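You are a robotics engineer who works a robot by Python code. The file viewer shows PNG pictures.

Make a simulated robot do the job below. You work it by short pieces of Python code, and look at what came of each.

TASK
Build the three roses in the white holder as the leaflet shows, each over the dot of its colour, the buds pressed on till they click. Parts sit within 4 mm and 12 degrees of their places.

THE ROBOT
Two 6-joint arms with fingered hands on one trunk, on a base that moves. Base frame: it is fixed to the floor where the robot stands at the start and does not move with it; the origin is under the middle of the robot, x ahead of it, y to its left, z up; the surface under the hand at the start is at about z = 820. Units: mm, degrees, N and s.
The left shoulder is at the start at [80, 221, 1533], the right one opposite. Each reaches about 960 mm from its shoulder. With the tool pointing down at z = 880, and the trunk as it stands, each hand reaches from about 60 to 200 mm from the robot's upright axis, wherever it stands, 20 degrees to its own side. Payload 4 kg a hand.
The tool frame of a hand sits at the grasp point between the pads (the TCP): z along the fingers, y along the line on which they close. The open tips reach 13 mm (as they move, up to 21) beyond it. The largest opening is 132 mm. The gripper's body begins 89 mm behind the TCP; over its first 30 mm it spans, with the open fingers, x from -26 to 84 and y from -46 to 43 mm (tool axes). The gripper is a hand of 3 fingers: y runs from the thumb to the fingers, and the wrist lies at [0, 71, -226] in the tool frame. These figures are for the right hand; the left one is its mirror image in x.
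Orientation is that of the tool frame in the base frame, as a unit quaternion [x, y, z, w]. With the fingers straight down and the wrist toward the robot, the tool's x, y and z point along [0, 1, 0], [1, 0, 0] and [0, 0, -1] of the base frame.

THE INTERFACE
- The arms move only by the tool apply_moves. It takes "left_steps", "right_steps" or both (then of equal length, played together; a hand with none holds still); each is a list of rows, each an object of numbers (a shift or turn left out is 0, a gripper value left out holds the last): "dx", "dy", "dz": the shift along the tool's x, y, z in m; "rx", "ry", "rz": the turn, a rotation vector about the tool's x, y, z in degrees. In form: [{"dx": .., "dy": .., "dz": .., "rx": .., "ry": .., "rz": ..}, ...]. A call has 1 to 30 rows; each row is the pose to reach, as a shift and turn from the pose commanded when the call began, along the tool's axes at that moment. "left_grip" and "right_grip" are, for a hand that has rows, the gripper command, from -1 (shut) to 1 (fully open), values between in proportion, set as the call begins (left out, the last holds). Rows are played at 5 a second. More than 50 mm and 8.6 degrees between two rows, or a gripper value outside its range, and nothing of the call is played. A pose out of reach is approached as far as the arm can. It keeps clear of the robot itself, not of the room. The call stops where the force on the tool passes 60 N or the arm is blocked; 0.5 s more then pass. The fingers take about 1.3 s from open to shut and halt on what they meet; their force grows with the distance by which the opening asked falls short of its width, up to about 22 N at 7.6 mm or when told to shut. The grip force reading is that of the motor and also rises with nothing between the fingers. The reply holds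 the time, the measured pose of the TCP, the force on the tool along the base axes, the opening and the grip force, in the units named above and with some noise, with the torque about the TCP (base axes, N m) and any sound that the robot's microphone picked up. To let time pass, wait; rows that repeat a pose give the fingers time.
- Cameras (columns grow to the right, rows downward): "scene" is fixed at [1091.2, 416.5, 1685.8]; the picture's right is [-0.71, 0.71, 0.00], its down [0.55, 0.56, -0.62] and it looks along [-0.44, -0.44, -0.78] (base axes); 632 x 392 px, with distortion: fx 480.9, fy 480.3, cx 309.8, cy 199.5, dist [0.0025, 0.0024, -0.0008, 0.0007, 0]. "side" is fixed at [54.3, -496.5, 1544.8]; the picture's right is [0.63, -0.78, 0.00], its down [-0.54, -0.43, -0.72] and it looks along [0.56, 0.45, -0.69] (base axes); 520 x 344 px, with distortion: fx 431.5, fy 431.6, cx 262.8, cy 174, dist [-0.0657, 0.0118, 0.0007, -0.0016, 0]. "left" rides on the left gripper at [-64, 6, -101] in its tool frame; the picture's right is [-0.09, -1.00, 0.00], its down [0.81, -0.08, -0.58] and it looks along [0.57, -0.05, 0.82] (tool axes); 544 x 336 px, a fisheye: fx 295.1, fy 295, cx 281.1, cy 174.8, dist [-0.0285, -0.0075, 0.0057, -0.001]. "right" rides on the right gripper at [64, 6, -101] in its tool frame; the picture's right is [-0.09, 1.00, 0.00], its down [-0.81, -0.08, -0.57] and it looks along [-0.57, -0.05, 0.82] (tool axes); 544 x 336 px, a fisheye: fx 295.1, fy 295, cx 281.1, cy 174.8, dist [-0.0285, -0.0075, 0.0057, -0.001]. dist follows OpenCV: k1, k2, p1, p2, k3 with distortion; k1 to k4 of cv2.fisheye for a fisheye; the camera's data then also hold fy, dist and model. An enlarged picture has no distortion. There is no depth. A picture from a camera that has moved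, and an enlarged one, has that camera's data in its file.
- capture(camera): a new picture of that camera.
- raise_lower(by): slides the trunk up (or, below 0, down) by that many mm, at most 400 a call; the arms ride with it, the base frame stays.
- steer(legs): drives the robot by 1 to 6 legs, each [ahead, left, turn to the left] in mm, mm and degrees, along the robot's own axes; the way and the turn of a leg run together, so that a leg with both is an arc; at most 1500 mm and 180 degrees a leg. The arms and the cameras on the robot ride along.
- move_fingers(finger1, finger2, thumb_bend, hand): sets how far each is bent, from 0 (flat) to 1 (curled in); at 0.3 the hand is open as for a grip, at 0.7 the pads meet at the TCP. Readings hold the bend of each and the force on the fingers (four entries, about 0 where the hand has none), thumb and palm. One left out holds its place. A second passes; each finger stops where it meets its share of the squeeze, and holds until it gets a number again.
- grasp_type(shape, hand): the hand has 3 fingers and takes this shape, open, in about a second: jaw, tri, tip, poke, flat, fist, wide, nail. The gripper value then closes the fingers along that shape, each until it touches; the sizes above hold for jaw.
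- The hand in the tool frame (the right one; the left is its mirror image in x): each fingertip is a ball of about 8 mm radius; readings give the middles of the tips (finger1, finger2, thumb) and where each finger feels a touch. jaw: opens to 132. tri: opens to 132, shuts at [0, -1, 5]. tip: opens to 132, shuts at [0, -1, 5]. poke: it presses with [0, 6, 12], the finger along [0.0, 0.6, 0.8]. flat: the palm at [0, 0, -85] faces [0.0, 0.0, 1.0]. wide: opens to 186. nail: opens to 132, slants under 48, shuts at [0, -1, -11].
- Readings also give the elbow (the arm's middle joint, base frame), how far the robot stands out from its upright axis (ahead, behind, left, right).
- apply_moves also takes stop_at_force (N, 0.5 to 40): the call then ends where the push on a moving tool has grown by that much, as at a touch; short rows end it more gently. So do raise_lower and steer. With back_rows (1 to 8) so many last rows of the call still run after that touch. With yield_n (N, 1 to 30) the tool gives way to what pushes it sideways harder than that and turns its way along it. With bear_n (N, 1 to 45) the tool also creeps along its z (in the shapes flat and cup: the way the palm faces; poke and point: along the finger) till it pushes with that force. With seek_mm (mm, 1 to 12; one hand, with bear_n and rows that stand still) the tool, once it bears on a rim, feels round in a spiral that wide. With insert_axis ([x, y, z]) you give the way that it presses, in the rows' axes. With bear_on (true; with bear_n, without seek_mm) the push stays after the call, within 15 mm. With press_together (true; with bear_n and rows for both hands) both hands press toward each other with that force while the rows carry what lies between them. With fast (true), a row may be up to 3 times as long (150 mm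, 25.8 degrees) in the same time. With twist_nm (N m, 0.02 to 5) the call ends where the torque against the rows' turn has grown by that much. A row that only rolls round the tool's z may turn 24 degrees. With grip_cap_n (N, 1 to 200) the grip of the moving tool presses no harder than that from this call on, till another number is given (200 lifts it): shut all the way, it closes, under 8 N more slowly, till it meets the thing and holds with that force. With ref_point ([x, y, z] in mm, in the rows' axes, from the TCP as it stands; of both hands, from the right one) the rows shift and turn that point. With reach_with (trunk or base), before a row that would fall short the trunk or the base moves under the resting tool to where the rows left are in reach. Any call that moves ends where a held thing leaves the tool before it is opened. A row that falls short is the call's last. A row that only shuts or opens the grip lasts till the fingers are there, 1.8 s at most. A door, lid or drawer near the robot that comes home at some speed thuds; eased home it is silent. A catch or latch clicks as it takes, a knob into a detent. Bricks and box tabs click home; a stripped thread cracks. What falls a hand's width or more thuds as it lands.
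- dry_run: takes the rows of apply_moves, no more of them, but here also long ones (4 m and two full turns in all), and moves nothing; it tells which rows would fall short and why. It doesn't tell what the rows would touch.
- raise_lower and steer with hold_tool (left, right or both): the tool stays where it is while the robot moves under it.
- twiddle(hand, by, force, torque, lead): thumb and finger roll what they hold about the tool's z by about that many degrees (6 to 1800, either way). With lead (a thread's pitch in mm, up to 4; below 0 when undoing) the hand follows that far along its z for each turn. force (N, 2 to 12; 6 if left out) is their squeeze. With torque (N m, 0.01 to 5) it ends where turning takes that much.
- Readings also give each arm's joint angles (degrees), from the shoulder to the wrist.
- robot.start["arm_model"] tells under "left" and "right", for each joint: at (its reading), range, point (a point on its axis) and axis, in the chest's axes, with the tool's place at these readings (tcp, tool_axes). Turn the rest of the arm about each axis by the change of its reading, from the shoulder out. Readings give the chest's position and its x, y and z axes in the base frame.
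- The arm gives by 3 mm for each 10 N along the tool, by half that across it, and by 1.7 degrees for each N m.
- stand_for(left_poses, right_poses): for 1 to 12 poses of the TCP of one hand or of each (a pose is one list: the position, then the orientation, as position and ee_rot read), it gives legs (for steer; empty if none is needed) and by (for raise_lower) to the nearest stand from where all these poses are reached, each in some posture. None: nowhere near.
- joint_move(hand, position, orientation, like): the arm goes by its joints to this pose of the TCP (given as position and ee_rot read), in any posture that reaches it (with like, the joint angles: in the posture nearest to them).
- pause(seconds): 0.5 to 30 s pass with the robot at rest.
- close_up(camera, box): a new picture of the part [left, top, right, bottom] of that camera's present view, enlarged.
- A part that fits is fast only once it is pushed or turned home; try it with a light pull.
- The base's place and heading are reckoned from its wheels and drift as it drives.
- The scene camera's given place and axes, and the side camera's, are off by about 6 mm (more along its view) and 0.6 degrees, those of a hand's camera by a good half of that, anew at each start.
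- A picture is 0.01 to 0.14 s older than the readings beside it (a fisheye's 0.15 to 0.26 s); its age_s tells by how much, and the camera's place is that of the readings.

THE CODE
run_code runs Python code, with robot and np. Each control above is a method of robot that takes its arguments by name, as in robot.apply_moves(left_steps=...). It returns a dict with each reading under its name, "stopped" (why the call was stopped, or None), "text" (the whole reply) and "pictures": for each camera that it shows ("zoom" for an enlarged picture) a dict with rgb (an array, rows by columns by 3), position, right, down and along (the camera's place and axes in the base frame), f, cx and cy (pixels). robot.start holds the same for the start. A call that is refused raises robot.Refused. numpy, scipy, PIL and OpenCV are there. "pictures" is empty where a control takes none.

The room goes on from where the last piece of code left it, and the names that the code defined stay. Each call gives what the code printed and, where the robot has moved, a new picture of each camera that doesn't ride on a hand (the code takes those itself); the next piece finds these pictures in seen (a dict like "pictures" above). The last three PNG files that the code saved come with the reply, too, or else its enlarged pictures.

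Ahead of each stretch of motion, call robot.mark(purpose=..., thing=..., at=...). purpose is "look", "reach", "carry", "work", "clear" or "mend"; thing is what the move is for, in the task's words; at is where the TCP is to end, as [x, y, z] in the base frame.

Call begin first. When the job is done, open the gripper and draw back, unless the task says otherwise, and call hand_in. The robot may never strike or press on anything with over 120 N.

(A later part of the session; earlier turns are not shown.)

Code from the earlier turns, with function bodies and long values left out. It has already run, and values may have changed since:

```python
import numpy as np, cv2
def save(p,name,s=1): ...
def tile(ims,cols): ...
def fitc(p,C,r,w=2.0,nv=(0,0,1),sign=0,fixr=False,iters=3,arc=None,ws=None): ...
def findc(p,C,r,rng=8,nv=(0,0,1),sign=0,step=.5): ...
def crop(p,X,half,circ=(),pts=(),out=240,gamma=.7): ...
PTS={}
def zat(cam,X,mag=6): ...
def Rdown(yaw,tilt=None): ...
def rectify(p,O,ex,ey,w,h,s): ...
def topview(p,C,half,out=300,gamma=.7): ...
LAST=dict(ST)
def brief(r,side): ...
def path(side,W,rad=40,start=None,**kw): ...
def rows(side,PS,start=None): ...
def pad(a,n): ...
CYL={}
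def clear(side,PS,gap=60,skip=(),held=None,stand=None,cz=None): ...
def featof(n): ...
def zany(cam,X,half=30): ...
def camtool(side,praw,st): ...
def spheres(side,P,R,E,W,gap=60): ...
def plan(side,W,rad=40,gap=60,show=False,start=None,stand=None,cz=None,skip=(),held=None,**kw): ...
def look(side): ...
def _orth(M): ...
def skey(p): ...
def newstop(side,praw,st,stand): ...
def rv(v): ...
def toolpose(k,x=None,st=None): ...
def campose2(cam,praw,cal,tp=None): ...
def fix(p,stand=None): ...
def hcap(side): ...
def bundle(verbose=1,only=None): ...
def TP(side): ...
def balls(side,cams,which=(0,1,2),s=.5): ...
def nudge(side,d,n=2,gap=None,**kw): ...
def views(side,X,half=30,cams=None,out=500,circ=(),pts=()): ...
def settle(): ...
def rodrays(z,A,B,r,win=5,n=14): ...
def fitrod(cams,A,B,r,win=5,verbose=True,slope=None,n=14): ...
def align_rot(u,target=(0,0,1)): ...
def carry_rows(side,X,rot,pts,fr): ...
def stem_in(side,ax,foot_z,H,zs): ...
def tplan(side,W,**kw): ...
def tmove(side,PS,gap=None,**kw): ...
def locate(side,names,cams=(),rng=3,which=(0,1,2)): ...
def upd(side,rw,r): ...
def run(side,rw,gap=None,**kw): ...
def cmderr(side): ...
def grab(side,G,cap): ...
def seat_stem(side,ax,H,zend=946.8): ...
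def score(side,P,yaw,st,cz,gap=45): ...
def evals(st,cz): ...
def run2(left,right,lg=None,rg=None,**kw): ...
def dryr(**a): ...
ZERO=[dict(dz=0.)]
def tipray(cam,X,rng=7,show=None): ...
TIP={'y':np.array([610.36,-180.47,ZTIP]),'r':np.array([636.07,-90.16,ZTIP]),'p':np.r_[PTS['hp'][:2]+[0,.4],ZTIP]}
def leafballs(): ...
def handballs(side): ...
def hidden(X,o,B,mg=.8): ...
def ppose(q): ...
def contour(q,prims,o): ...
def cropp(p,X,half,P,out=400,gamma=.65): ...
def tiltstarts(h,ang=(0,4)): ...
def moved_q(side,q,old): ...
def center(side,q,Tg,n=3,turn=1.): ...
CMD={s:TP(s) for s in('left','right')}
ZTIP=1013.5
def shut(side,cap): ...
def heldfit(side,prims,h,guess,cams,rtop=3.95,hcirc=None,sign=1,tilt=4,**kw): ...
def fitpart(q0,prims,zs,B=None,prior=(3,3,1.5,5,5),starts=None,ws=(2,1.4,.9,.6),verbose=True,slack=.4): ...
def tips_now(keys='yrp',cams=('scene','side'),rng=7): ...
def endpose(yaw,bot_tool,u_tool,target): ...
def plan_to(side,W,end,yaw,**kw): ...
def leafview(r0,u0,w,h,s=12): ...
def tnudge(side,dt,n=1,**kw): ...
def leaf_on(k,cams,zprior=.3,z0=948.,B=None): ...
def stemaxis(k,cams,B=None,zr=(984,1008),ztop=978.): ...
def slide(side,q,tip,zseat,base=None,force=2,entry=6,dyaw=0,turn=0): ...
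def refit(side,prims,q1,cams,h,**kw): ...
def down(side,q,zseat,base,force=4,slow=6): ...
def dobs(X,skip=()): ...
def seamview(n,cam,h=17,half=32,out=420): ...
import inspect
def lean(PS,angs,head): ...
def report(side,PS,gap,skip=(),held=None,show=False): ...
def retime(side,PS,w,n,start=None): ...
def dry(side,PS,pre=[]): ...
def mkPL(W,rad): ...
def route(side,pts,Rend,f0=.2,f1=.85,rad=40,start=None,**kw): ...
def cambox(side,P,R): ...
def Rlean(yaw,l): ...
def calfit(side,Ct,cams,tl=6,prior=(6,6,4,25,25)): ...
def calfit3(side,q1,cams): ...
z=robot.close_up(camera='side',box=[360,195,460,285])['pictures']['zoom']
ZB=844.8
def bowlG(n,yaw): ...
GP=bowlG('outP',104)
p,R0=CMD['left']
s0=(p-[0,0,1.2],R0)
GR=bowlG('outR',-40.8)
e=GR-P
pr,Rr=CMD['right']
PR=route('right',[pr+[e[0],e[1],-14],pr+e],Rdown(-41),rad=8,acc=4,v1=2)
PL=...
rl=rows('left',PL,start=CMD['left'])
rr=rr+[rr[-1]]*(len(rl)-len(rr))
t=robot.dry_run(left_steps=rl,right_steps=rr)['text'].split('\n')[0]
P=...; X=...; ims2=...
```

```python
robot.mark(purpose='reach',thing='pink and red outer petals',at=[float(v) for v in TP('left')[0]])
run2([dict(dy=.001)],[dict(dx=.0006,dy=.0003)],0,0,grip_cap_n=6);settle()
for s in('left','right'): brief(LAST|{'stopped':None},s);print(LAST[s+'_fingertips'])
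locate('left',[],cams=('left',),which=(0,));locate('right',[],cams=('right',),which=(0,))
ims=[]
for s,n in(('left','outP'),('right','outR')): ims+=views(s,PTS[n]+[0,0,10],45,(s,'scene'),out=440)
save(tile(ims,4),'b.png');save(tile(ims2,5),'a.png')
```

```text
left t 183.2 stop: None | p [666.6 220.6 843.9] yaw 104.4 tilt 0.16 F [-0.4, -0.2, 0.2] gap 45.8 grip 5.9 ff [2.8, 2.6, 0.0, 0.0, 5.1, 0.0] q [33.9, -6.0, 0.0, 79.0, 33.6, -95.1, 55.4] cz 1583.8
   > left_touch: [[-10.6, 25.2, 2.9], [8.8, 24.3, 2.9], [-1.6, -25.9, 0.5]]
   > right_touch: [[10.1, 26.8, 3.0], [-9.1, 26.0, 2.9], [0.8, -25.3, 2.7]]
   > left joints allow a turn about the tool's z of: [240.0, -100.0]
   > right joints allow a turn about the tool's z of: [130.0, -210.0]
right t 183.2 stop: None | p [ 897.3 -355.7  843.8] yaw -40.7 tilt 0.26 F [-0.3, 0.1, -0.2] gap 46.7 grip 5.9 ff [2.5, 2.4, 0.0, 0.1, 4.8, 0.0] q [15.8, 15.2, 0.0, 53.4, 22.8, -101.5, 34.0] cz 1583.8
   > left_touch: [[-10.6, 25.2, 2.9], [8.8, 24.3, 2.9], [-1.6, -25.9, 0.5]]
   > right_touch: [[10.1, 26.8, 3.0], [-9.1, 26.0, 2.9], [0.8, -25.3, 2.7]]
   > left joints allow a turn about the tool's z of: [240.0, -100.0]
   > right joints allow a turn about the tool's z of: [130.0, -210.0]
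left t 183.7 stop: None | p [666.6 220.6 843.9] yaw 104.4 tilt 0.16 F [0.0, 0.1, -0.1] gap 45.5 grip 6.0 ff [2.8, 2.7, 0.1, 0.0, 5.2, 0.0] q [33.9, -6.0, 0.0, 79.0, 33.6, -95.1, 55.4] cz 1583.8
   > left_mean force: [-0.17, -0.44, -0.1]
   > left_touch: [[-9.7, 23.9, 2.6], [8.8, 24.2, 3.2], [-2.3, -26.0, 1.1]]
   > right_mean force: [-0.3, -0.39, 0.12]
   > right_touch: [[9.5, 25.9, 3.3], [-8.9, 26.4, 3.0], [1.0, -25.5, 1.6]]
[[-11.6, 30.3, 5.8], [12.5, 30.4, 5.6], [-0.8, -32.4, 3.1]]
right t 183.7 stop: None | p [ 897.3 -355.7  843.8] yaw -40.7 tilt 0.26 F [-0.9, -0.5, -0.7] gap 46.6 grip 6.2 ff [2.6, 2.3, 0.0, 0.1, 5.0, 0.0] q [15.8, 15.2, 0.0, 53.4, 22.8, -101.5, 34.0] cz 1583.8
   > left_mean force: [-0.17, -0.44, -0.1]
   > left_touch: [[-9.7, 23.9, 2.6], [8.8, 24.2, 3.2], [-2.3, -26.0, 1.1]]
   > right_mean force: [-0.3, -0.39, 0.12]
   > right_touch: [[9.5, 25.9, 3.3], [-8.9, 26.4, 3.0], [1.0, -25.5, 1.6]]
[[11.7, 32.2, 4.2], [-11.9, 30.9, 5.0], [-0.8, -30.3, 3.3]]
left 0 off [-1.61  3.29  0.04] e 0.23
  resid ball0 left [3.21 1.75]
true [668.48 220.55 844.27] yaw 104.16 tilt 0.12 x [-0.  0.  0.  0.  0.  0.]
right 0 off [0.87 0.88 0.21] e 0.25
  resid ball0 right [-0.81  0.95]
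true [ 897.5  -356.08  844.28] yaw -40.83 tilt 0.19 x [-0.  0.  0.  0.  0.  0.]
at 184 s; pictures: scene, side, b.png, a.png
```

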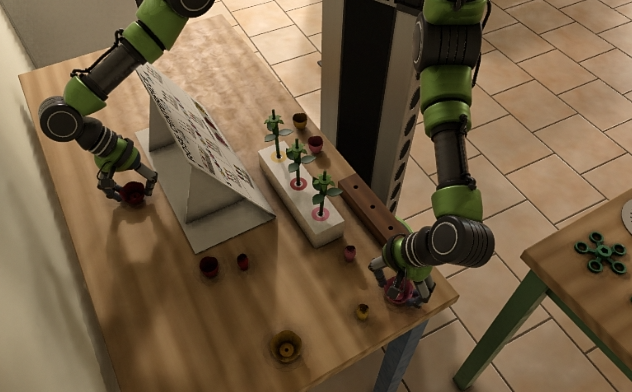

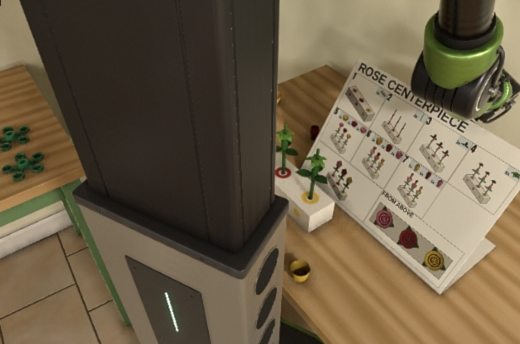

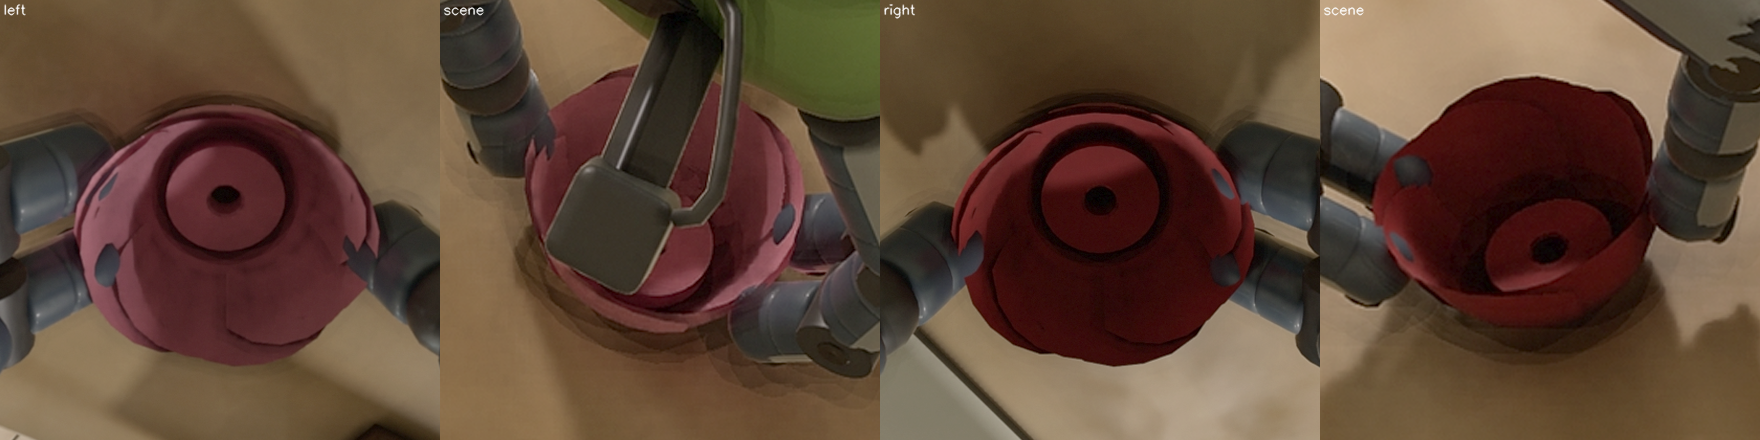

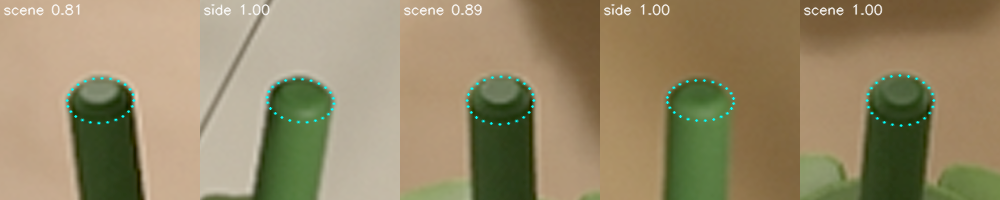

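```python
HB=6.4
def bowlprims(side): return {'*':[('c',HB,3.55,(0,360),20),('c',HB,13.,(85,275),30)],'side':[('c',HB,3.55,(120,240),8),('c',HB,13.,(115,245),24)],side:[('c',HB,3.55,(0,360),20),('c',HB,13.,(0,360),44),('c',0,3.55,(135,225),6)]}
def bowlfit(side,guess,cams,rng=3,prior=(3,3,1.5,3,3),tl=(0,0)):
    P,R=TP(side);top=P+R@np.array(guess,float);zs={c:zany(c,top,30) for c in cams};zs={c:z for c,z in zs.items() if z is not None}
    C=findc(zs[side],top,3.55,rng,sign=1);C2,r2,e2=fitc(zs[side],C,13,1.2,sign=-1);print('  hub r %.2f'%r2,'centre diff',C2-C)
    q,im=fitpart(np.r_[C-[0,0,HB],tl],bowlprims(side),zs,handballs(side)*[1,1,1,.9],prior=prior,ws=(1.4,.9,.6))
    O,u=ppose(q);print('  hub top in tool',R.T@(O+u*HB-P),'axis in tool',R.T@u);return q,im
qP,im=bowlfit('left',(0,1,17.3),('left',),prior=(3,3,.5,2,2));qR,im2=bowlfit('right',(.5,.7,17.2),('right','scene'),prior=(3,3,.5,2,2))
save(tile(im+im2,3),'b.png')
tip,im=stemaxis('p',('scene',),zr=(996,1009));print(tip-TIP['p'])
```

```text
hub r 13.04 centre diff [-0.22  0.01  0.  ]
part [667.99 221.09 820.58   1.01  -0.13] hand-cam slack [-0.    0.    0.01] score 68 {'left': (70, 0.05)}
  hub top in tool [ 0.26  0.57 17.29] axis in tool [-0.02 -0.   -1.  ]
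  hub r 13.03 centre diff [-0.24 -0.43  0.  ]
part [ 899.42 -357.49  820.6     1.48    0.87] hand-cam slack [-1.47  0.22 -0.19] score 115 {'right': (70, 0.05), 'scene': (50, 0.05)}
  hub top in tool [ 0.33  2.39 17.28] axis in tool [ 0.03  0.01 -1.  ]
part [657.18   4.65 948.    -1.09   0.32] hand-cam slack [0. 0. 0.] score 22 {'scene': (54, 0.27)}
p tip-hole [-6.18  3.9 ] tube-hole [-4.69  2.89] rays 17 rms 0.35
[-2.58 -2.17  0.  ]
at 184 s; pictures: b.png
```

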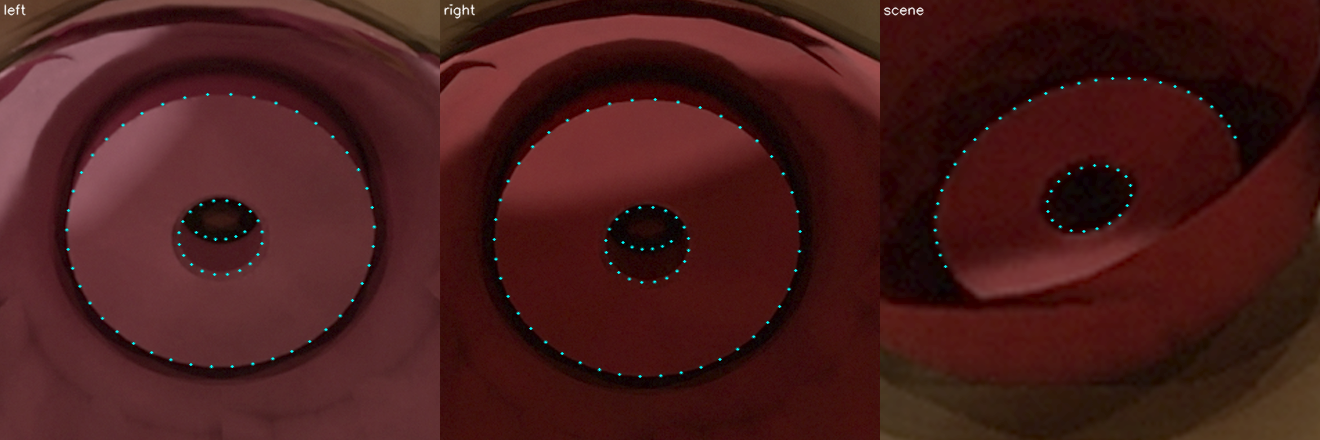

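```python
bowlballs=[([22*np.cos(a),22*np.sin(a),3],8) for a in np.arange(12)*np.pi/6]+[([13*np.cos(a),13*np.sin(a),16],8) for a in np.arange(8)*np.pi/4]
cmderr('left');P,R=TP('left');O,u=ppose(qP);bt=R.T@(O-P);ut=R.T@np.array([0,0,1.]);CYL.pop('outP',None)
CYL['rp']=(TIP['p'][0],TIP['p'][1],5,1015)
end=endpose(105,bt,ut,TIP['p']+[0,0,7]);E=end[0]+[.5,.3,.5];p=CMD['left'][0];print(E)
PS=route('left',[p+[0,0,70],(664,130,1000),(E[0],E[1]+45,E[2]+22),E+[0,0,18],E],end[1],.2,.8,rad=[40,50,25,12,0],v0=8)
report('left',PS,46,held=bowlballs)
if dry('left',PS):
    robot.mark(purpose='carry',thing='pink outer petals to the pink stem',at=[float(v) for v in E])
    r=run('left',rows('left',PS,start=CMD['left']));settle()
    if not r['stopped']:
        ims=locate('left',['hy','hr','hp'])
        q,im=bowlfit('left',(0.3,.6,17.3),('left','scene'));print('bottom-tip',q[:3]-TIP['p'])
        save(tile(im+views('left',TIP['p']-[0,0,20],50,('left','scene'),out=440,pts=[TIP['p'],PTS['hp']+(TIP['p']-PTS['hp'])*.72]),4),'b.png')
```

```text
true-cmd [-0.23 -2.46 -1.03] [ 0.12 -0.02  0.16]
[ 658.7     7.77 1044.69]
left rows 14 joint margin 8@5 leaflet 157@13 max dq 7 end q [ -9. -25.   0. 129.  39. -93. 109.]
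   clear [('rp', (7, 13)), ('rp_', (30, 13)), ('budY', (43, 0)), ('leaves', (54, 13))] steps 40 0.2
dry: every row is in reach
left t 186.9 stop: None | p [ 656.8    4.2 1043.1] yaw 105.1 tilt 0.26 F [-0.4, -0.6, 0.8] gap 45.2 grip 6.1 ff [2.8, 2.7, 0.0, 0.0, 5.2, 0.0] q [-9.2, -25.9, 0.0, 128.9, 38.7, -91.8, 108.4] cz 1583.8
   > left_touch: [[-11.1, 23.7, 2.5], [8.9, 23.7, 3.5], [-2.1, -25.8, 2.1]]
   > right_touch: [[10.5, 25.9, 3.1], [-9.1, 26.0, 2.9], [0.2, -24.5, 2.2]]
   > left joints allow a turn about the tool's z of: [30.0, -50.0]
   hy [-1.24 -1.  ] r 18.96 e 0.05 
   hr [-1.1  -0.88] r 18.91 e 0.03 
   hp [-1.03 -0.66] r 18.95 e 0.04 
true [ 658.41    5.28 1043.8 ] yaw 105.02 tilt 0.18 x [ 0.05 -0.07  0.03  0.72  0.46 -0.3 ]
  hub r 13.06 centre diff [-0.36 -0.03  0.  ]
part [ 658.29    5.79 1019.84    1.43    0.26] hand-cam slack [-0.34 -0.02  0.18] score 105 {'left': (70, 0.06), 'scene': (50, 0.04)}
  hub top in tool [-0.19  0.46 17.56] axis in tool [-0.02  0.   -1.  ]
bottom-tip [ 0.59 -2.21  6.34]
at 187 s; pictures: scene, side, b.png
```

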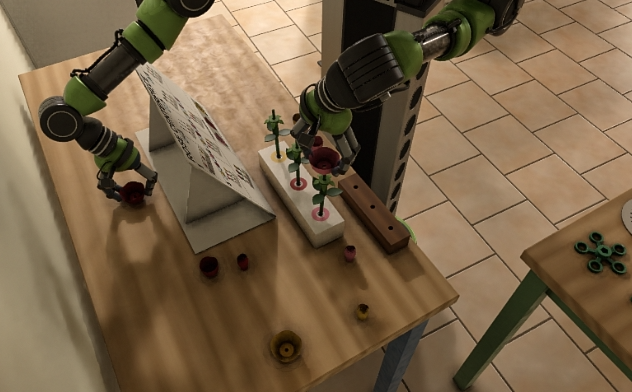

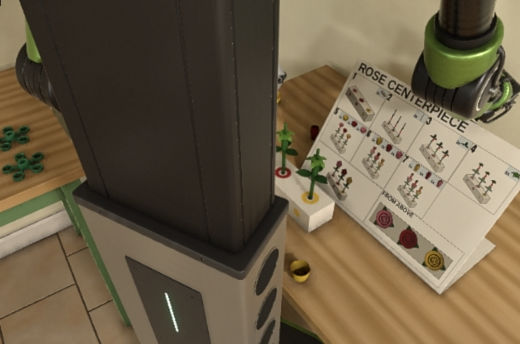

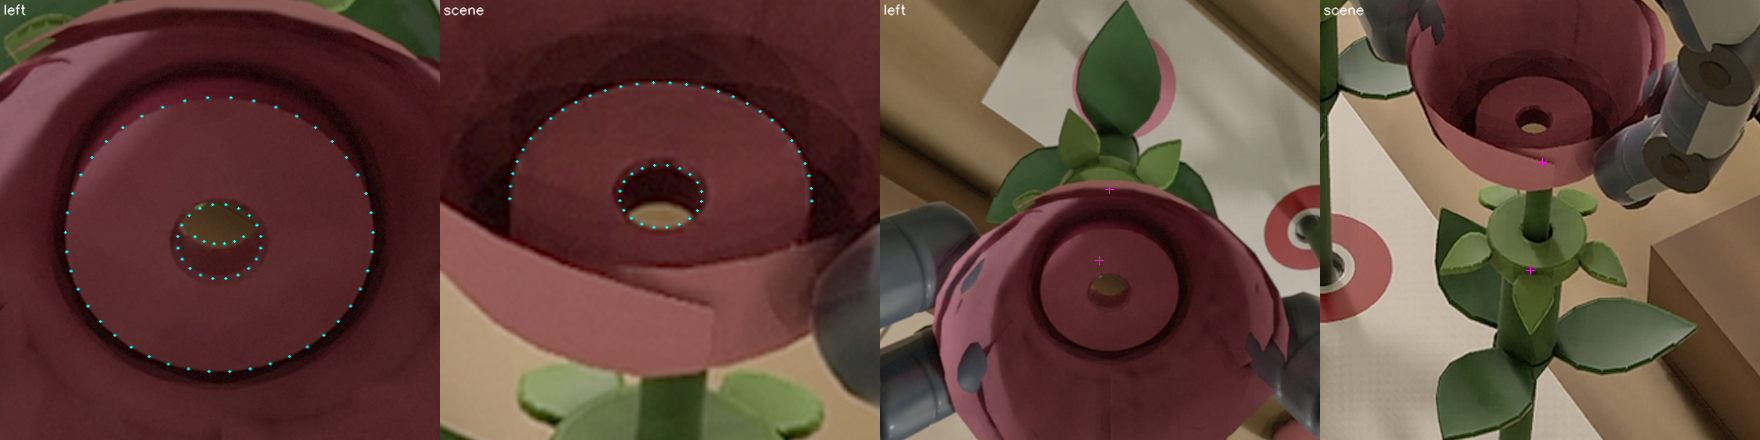

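```python
H=PTS['hp'];g=np.r_[H[:2]+(TIP['p']-H)[:2]*(990.2-855)/(ZTIP-855),990.2]
C,r_,e=fitc(zat('scene',g),g,11.3,1.5);print('calyx top vs expected',C-g,r_,e)
def bowlfit2(side,q1,cams):
    P,R=TP(side);O,u=ppose(q1);return bowlfit(side,R.T@(O+u*HB-P),cams,rng=2.5)
old=TP('left');robot.mark(purpose='carry',thing='pink outer petals onto the pink stem',at=[661.3,1.5,1014.])
center('left',q,TIP['p']+[0,-.3,3.8],n=2,turn=0);settle()
ims=locate('left',['hy','hr','hp'])
q,im=bowlfit2('left',moved_q('left',q,old),('left','scene'));print('bottom-tip',q[:3]-TIP['p'])
save(tile(im,3),'b.png')
```

```text
calyx top vs expected [-0.21  0.31  0.  ] 11.369813805886247 0.10833993811261677
left t 188.2 stop: None | p [ 656.3    7.8 1040.1] yaw 105.1 tilt 0.16 F [0.0, 0.3, 0.2] gap 45.2 grip 5.3 ff [2.8, 2.7, 0.0, 0.0, 5.2, 0.0] q [-8.5, -26.0, 0.0, 128.5, 38.9, -91.8, 107.5] cz 1583.5
   > left_touch: [[-10.0, 23.7, 2.5], [8.8, 23.2, 3.7], [-1.9, -25.8, 1.8]]
   > right_touch: [[9.7, 26.3, 3.1], [-8.5, 25.6, 2.9], [1.7, -25.3, 1.6]]
   > left joints allow a turn about the tool's z of: [30.0, -50.0]
   hy [-0.39  0.29] r 18.84 e 0.04 
   hr [-0.51  0.06] r 18.82 e 0.03 
   hp [-0.6  -0.04] r 18.86 e 0.04 
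true [ 657.74    7.87 1040.56] yaw 105.03 tilt 0.13 x [-0.03 -0.03 -0.01  0.47  0.1   0.17]
  hub r 13.10 centre diff [-0.52 -0.1   0.  ]
part [ 657.65    8.18 1016.93    1.38    0.41] hand-cam slack [-0.26  0.17  0.07] score 101 {'left': (70, 0.06), 'scene': (50, 0.03)}
  hub top in tool [-0.17  0.3  17.24] axis in tool [-0.02  0.   -1.  ]
bottom-tip [-0.05  0.18  3.43]
at 189 s; pictures: scene, side, b.png
```

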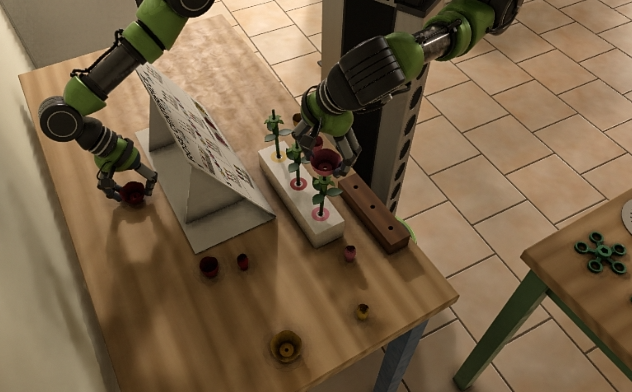

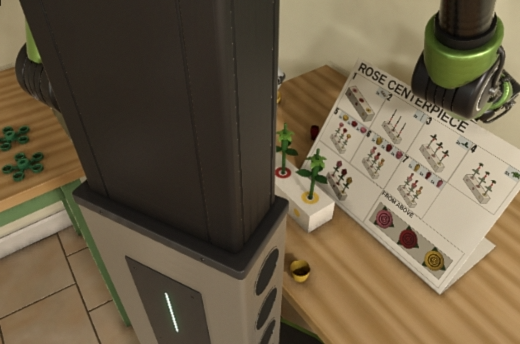

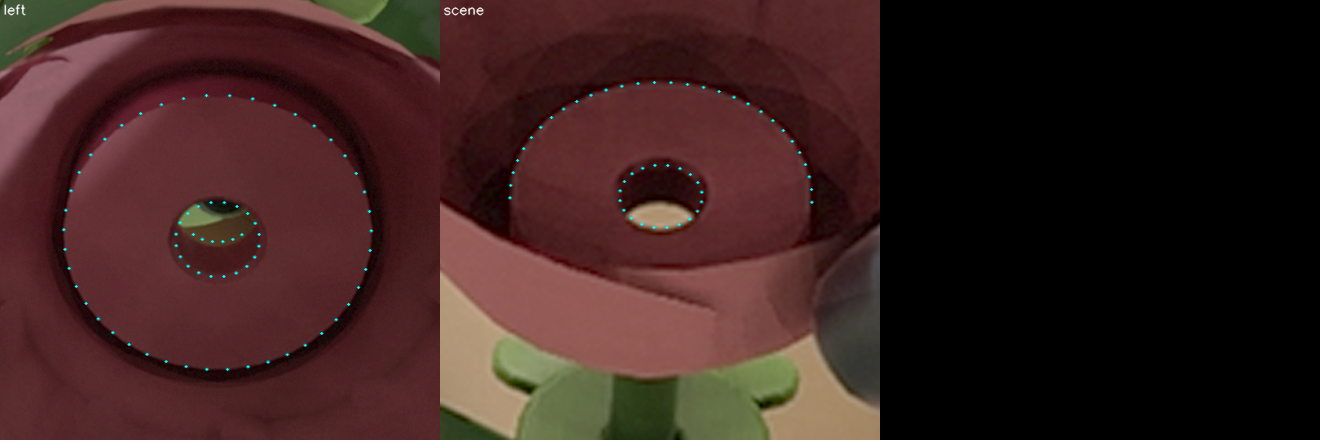

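```python
ZCAL=990.2
old=TP('left');r=slide('left',q,TIP['p'],ZCAL,base=np.r_[PTS['hp'][:2]+[.6,-.8],ZCAL],force=3.5);settle()
ims=locate('left',['hy','hr','hp'])
q1=moved_q('left',q,old);zs={c:zany(c,q1[:3]+[0,0,HB],30) for c in('left','scene')}
q,im=fitpart(q1,{'*':[('c',HB,13.,(85,275),30)],'left':[('c',HB,13.,(0,360),44)]},zs,None,prior=(2,2,1.5,2,2),ws=(1.4,.9,.6));print('bottom-hole',q[:3]-np.r_[PTS['hp'][:2],ZCAL])
o=tipray('scene',np.r_[q[:2],ZTIP],3);print(o[1]-PTS['hp'],o[2:])
save(tile(im+views('left',q[:3]+[0,0,5],50,('left','scene'),out=440),4),'b.png')
```

```text
left t 191.3 stop: None | p [ 661.     1.4 1014.7] yaw 105.1 tilt 0.16 F [0.2, 0.1, 0.1] gap 45.5 grip 5.9 ff [2.8, 2.7, 0.0, 0.0, 5.0, 0.1] q [-10.6, -25.6, 0.0, 123.9, 38.5, -87.3, 106.4] cz 1583.5
   > left_touch: [[-9.6, 24.1, 2.7], [8.8, 24.1, 2.5], [-1.8, -25.7, 2.2]]
   > right_touch: [[9.6, 26.7, 3.0], [-8.9, 26.3, 3.5], [0.9, -25.1, 2.1]]
   > left joints allow a turn about the tool's z of: [40.0, -50.0]
   hy [-0.94  0.18] r 18.88 e 0.04 
   hr [-0.93  0.08] r 18.84 e 0.02 
   hp [-1.01 -0.1 ] r 19.06 e 0.05 
true [ 662.57    0.59 1014.56] yaw 105.04 tilt 0.13 x [-0.02 -0.05  0.02  0.83  0.08  0.11]
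part [662.47   0.84 991.16   1.31  -0.03] hand-cam slack [-0.2   0.27  0.  ] score 70 {'left': (44, 0.04), 'scene': (30, 0.03)}
bottom-hole [ 1.17 -1.08  0.96]
[  1.15  -0.82 137.24] (np.float64(0.9144596606191335), 0.05112222038357305)
at 192 s; pictures: scene, side, b.png
```

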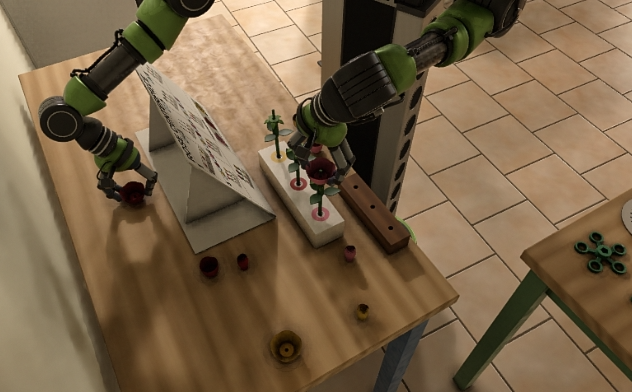

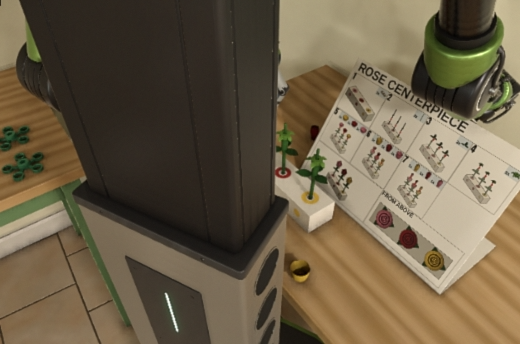

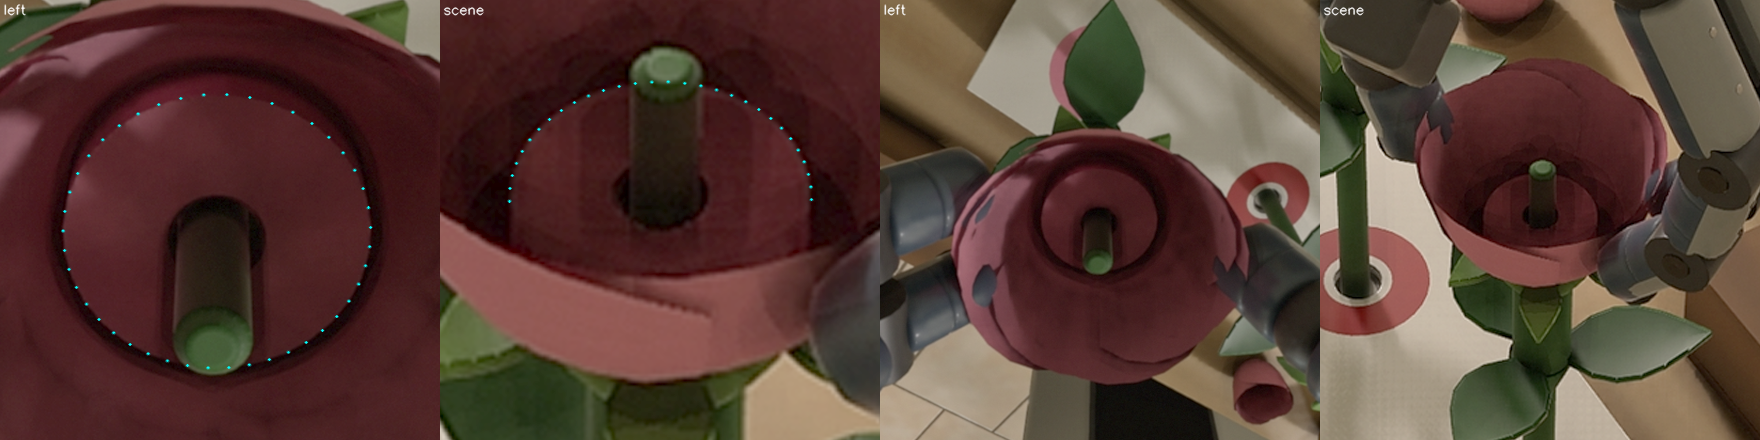

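```python
C=np.r_[PTS['outY'][:2],820.7+22];z=zat('scene',C);im=topview(z,C,32,640,.55)
save(tile([im,crop(z,C,36,out=640,gamma=.6)],2),'b.png')
cmderr('right');P,R=TP('right');O,u=ppose(qR);btR=R.T@(O-P)+np.array([-.9,1.1,0])*0;print(btR)
btR=np.array([.4,1.,23.7]);CYL.pop('outR',None)
CYL['rp_']=(PTS['hp'][0],PTS['hp'][1],29,1019);CYL['rp']=(PTS['hp'][0],PTS['hp'][1],5,1015)
endR=endpose(-66,btR,(0,0,-1),TIP['r']+[0,0,7]);ER=endR[0];p=CMD['right'][0]
PS=path('right',[(p[0],p[1],930,-52),(p[0]-4,p[1]+2,1143,-72),(755,-262,1143,-72),(ER[0]+12,ER[1]-30,ER[2]+30,-66),(*(ER+[0,0,18]),-66),(*ER,-66)],rad=[30,60,60,25,12,0],start=CMD['right'],v0=8)
z_=np.array([P[2] for P,R in PS]);x_=np.array([P[0] for P,R in PS]);n=len(PS);i=np.arange(n)
ang=18*np.clip((z_-870)/200,0,1)*np.clip((x_-655)/90,0,1)
PR=lean(PS,ang,5);report('right',PR,46,held=bowlballs,show=True)
```

```text
true-cmd [ 0.52 -0.42 -0.48] [-0.01 -0.19  0.17]
[ 0.14  2.31 23.68]
[ 897. -356.  851.] -42 [  16.   15.    0.   54.   23. -103.   35.] 12 17
[ 897. -356.  864.] -43 [  16.   14.    0.   59.   24. -105.   38.] 10 21
[ 897. -356.  885.] -46 [  17.   11.    0.   67.   26. -107.   42.] 8 28
[ 897. -356.  913.] -50 [  17.    7.    0.   77.   29. -109.   46.] 6 38
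[ 897. -355.  949.] -54 [  18.    4.    0.   87.   32. -111.   51.] 4 23
[ 896. -355.  989.] -58 [  19.    1.    0.   97.   34. -113.   56.] 2 31
[ 895. -355. 1030.] -62 [  20.   -1.    0.  106.   37. -113.   61.] 2 37
[ 894. -354. 1070.] -66 [  21.   -3.    0.  114.   40. -114.   65.] 1 40
[ 891. -352. 1111.] -70 [  21.   -2.    0.  120.   43. -117.   74.] -2 64
[ 868. -337. 1138.] -72 [  19.   -5.    0.  127.   45. -118.   81.] -3 61
[ 835. -315. 1143.] -73 [  16.  -10.    0.  133.   45. -116.   84.] -1 45
[ 801. -292. 1143.] -73 [  11.  -15.    0.  138.   43. -113.   87.] 2 43
[ 769. -268. 1140.] -72 [   5.  -21.    0.  142.   41. -107.   89.] 5 51
[ 740. -240. 1131.] -72 [  -4.  -25.    0.  143.   38. -102.   94.] 4 63
[ 716. -211. 1118.] -70 [ -13.  -24.    0.  141.   36. -100.  102.] 6 80
[ 693. -180. 1104.] -69 [-22. -23.   0. 138.  36. -98. 109.] 9 98
[ 672. -152. 1090.] -67 [-29. -21.   0. 134.  36. -96. 115.] 13 114
[ 654. -128. 1078.] -66 [-34. -19.   0. 130.  37. -94. 120.] 17 128
[ 643. -107. 1069.] -66 [-39. -18.   0. 128.  36. -90. 122.] 19 137
[ 637.  -92. 1060.] -66 [-42. -17.   0. 126.  34. -87. 124.] 21 141
[ 636.  -90. 1049.] -66 [-42. -17.   0. 124.  34. -86. 123.] 23 137
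[ 636.  -90. 1044.] -66 [-42. -17.   0. 123.  34. -85. 123.] 24 135
right rows 22 joint margin -3@9 leaflet 17@0 max dq 10 end q [-42. -17.   0. 123.  34. -85. 123.]
   clear [('rr', (5, 21)), ('leaflet', (17, 0)), ('rr_', (29, 21)), ('rp_', (41, 21))] steps 41 5.3
at 192 s; pictures: b.png
```

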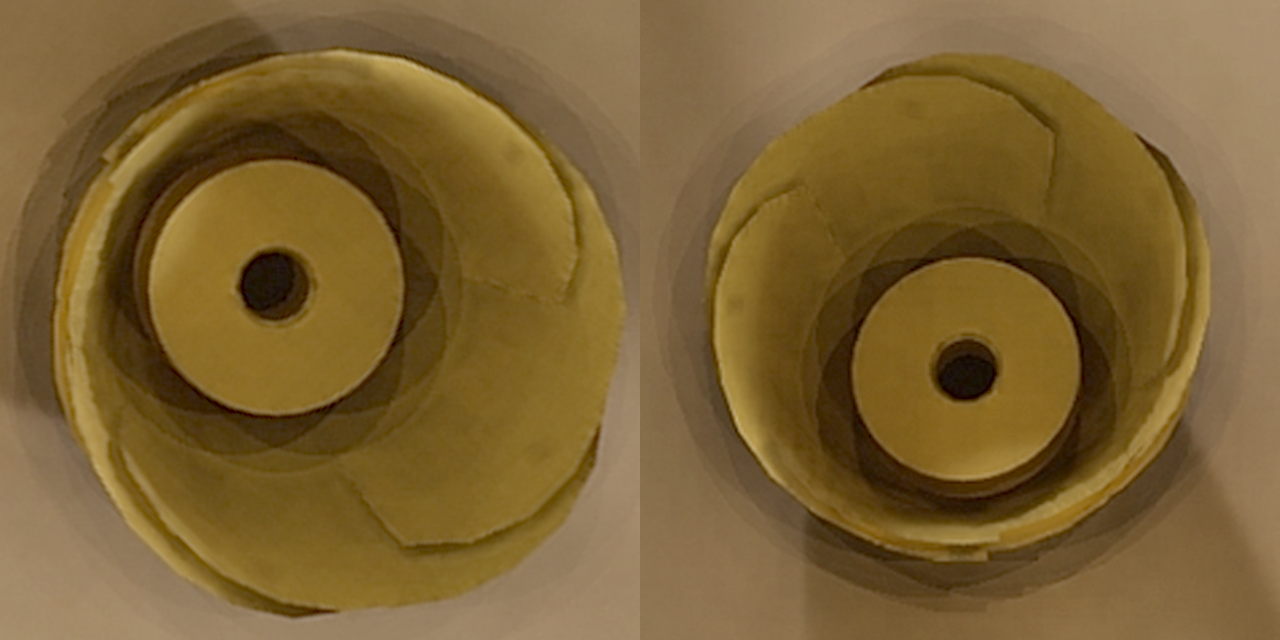

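```python
p=CMD['right'][0]
PS=path('right',[(p[0],p[1],930,-58),(p[0]-4,p[1]+2,1141,-88),(755,-262,1141,-82),(ER[0]+12,ER[1]-30,ER[2]+30,-67),(*(ER+[0,0,18]),-66),(*ER,-66)],rad=[30,60,60,25,12,0],start=CMD['right'],v0=8)
z_=np.array([P[2] for P,R in PS]);x_=np.array([P[0] for P,R in PS])
ang=18*np.clip((z_-870)/200,0,1)*np.clip((x_-655)/90,0,1)
PR=lean(PS,ang,15);report('right',PR,46,held=bowlballs)
cmderr('left');GY=bowlG('outY',100);p,R0=CMD['left'];s0=(p+[-.5,.4,-1.1],R0)
PL=[(p+[-.3,.3,-.7],R0),s0]+route('left',[p+[0,0,55],(760,70,1050),(GY[0]-20,GY[1]-10,960),GY+[0,0,65],GY+[0,0,.3]],Rdown(100),.15,.7,rad=[25,60,50,30,0],start=s0,v0=7)
report('left',PL,76,skip=('rp',))
rl=rows('left',PL,start=CMD['left']);rr=rows('right',PR,start=CMD['right']);n=max(len(rl),len(rr));rl,rr=pad(rl,n),pad(rr,n)
t=robot.dry_run(left_steps=rl,right_steps=rr)['text'].split('\n')[0];print(t)
```

```text
right rows 22 joint margin 4@13 leaflet 17@0 max dq 11 end q [-42. -17.   0. 123.  34. -85. 123.]
   clear [('rr', (5, 21)), ('leaflet', (17, 0)), ('rr_', (29, 21)), ('rp_', (41, 21))] steps 41 7.0
true-cmd [ 0.17 -2.04 -0.86] [-0.03  0.11  0.04]
left rows 19 joint margin 12@8 leaflet 129@0 max dq 11 end q [  7.  27.   0.  35.  42. -74.  66.]
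   clear [('outY', (9, 18)), ('rr_', (32, 1)), ('leaves', (38, 0)), ('rr', (42, 0))] steps 40 1.0
every row is in reach
at 192 s; pictures: scene, side
```

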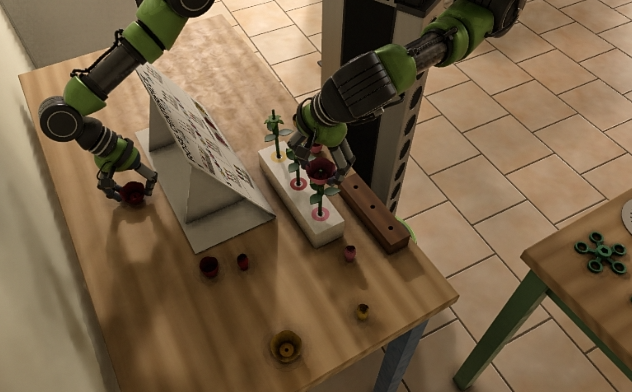

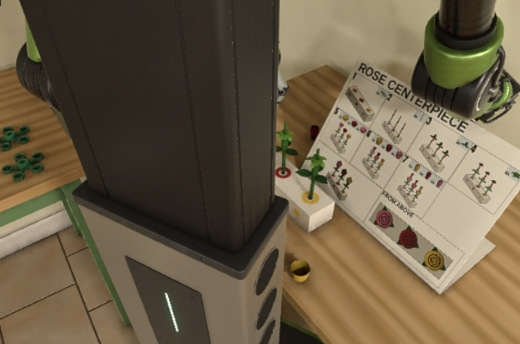

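```python
robot.mark(purpose='carry',thing='red outer petals to the red stem (right hand); left hand lets go and reaches for the yellow outer petals',at=[float(v) for v in ER])
r=run2(rl,rr,76,None);settle()
if not r['stopped']:
    locate('left',['outY'],rng=5);P,R=TP('left');print('hub in tool',R.T@(PTS['outY']-P))
    ims=locate('right',['hy','hr','hp'])
    q,im=bowlfit('right',(0.4,1.,17.3),('right','scene','side'));print('bottom-tip',q[:3]-TIP['r'])
    ims2=tips_now('yp');print({k:(TIP[k]-PTS['h'+k])[:2] for k in 'yrp'})
    save(tile(im,3),'b.png');save(tile(views('right',TIP['r']-[0,0,5],60,('right','scene','side'),out=500,pts=[TIP['r']]),3),'a.png')
```

```text
left t 197.1 stop: None | p [897.5 147.4 843.6] yaw 100.1 tilt 0.26 F [0.1, 0.2, -0.2] gap 76.0 grip 0.1 ff [0.1, 0.0, 0.1, 0.0, 0.0, 0.0] q [7.0, 25.7, 0.0, 36.7, 41.4, -74.0, 66.0] cz 1584.0
   > right_touch: [[9.7, 25.7, 3.1], [-9.7, 26.1, 2.6], [1.2, -24.7, 2.1]]
   > left joints allow a turn about the tool's z of: [20.0, -80.0]
   > right joints allow a turn about the tool's z of: [40.0, -40.0]
right t 197.1 stop: None | p [ 634.3  -89.5 1043. ] yaw -65.6 tilt 0.00 F [-0.9, -0.1, 0.2] gap 46.3 grip 6.2 ff [2.7, 2.4, 0.1, 0.0, 4.7, 0.0] q [-43.2, -18.1, 0.0, 123.5, 34.0, -83.8, 122.9] cz 1584.0
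   > right_touch: [[9.7, 25.7, 3.1], [-9.7, 26.1, 2.6], [1.2, -24.7, 2.1]]
   > left joints allow a turn about the tool's z of: [20.0, -80.0]
   > right joints allow a turn about the tool's z of: [40.0, -40.0]
   outY [ 0.47 -0.95] r 3.56 e 0.01 
true [899.04 147.44 843.75] yaw 99.99 tilt 0.15 x [ 0.01  0.    0.   -0.37  0.86  0.09]
hub in tool [-1.14  1.81 16.62]
   hy [-0.92  0.91] r 18.73 e 0.07 
   hr [-1.1  1. ] r 18.90 e 0.01 
   hp [-1.17  1.05] r 18.94 e 0.03 
true [ 636.75  -90.15 1043.75] yaw -65.79 tilt 0.10 x [-0.07 -0.07 -0.04  0.81 -0.72 -0.12]
  hub r 13.21 centre diff [-0.4   0.35  0.  ]
part [ 636.27  -91.29 1020.44   -6.01    0.54] hand-cam slack [-0.04  0.69  0.04] score 85 {'right': (70, 0.22), 'scene': (50, 0.18), 'side': (32, 0.09)}
  hub top in tool [-1.52  0.51 16.94] axis in tool [-0.09 -0.05 -0.99]
bottom-tip [-0.13 -0.93  6.94]
y [('scene', array([4.91, 0.9 ]), np.float64(0.03), 0.18), ('side', array([ 2.5 , -6.32]), np.float64(1.0), 0.15)]
p [('scene', array([-0.38, -1.02]), np.float64(0.93), 0.08)]
{'y': array([ 2.5 , -6.32]), 'r': array([ 0.28, -0.75]), 'p': array([-0.38, -1.02])}
at 198 s; pictures: scene, side, b.png, a.png
```

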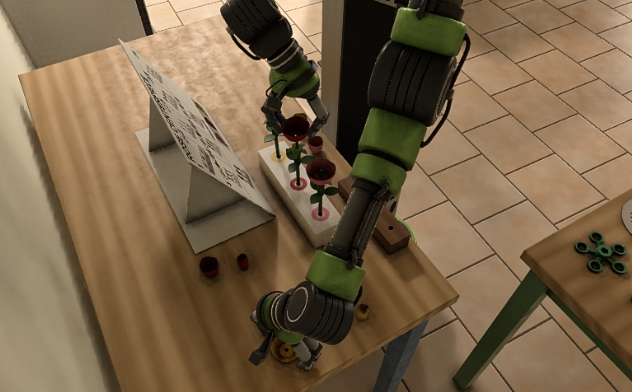

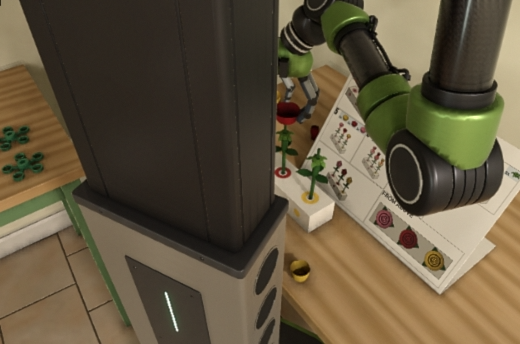

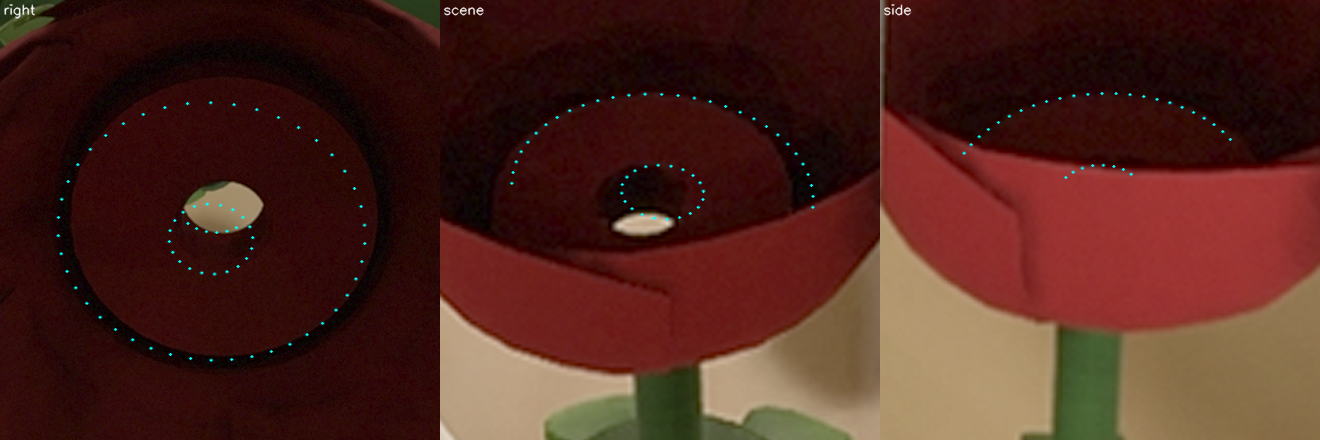

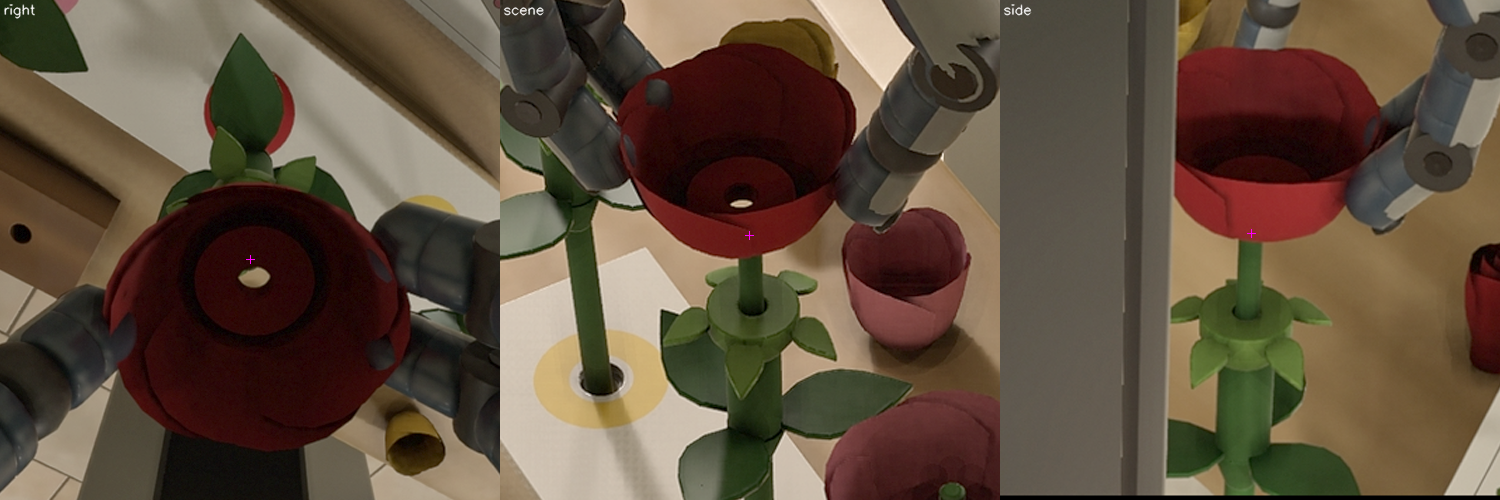

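```python
def bowlfit(side,guess,cams,rng=3.5,prior=(3,3,1.5,2,2),tl=(0,0),bore=True):
    P,R=TP(side);top=P+R@np.array(guess,float);zs={c:zany(c,top,30) for c in cams};zs={c:z for c,z in zs.items() if z is not None}
    C=findc(zs[side],top,13,rng,sign=-1);C,r2,e2=fitc(zs[side],C,13,1.2,sign=-1);print('  hub r %.2f e %.2f'%(r2,e2))
    pr={'*':[('c',HB,13.,(95,265),30)]+[('c',0,3.55,(150,210),5),('c',HB,3.55,(-40,40),5)]*bore,'side':[('c',HB,13.,(125,235),24)],side:[('c',HB,13.,(0,360),44)]+[('c',0,3.55,(125,235),8),('c',HB,3.55,(-55,55),8)]*bore}
    q,im=fitpart(np.r_[C-[0,0,HB],tl],pr,zs,handballs(side)*[1,1,1,.9],prior=prior,ws=(1.4,.9,.6))
    O,u=ppose(q);print('  hub top in tool',R.T@(O+u*HB-P),'axis in tool',R.T@u);return q,im
q,im=bowlfit('right',(0.4,1.,17.3),('right','scene','side'));print('bottom-tip',q[:3]-TIP['r'])
save(tile(im,3),'b.png');save(tile(ims2,4),'a.png')
```

```text
hub r 13.04 e 0.07
part [ 637.56  -91.41 1020.47    1.53    0.32] hand-cam slack [-0.48  0.21 -0.16] score 109 {'right': (60, 0.06), 'scene': (40, 0.09), 'side': (24, 0.03)}
  hub top in tool [ 0.37  1.51 16.89] axis in tool [ 0.03  0.01 -1.  ]
bottom-tip [ 1.16 -1.05  6.97]
at 198 s; pictures: b.png, a.png
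```

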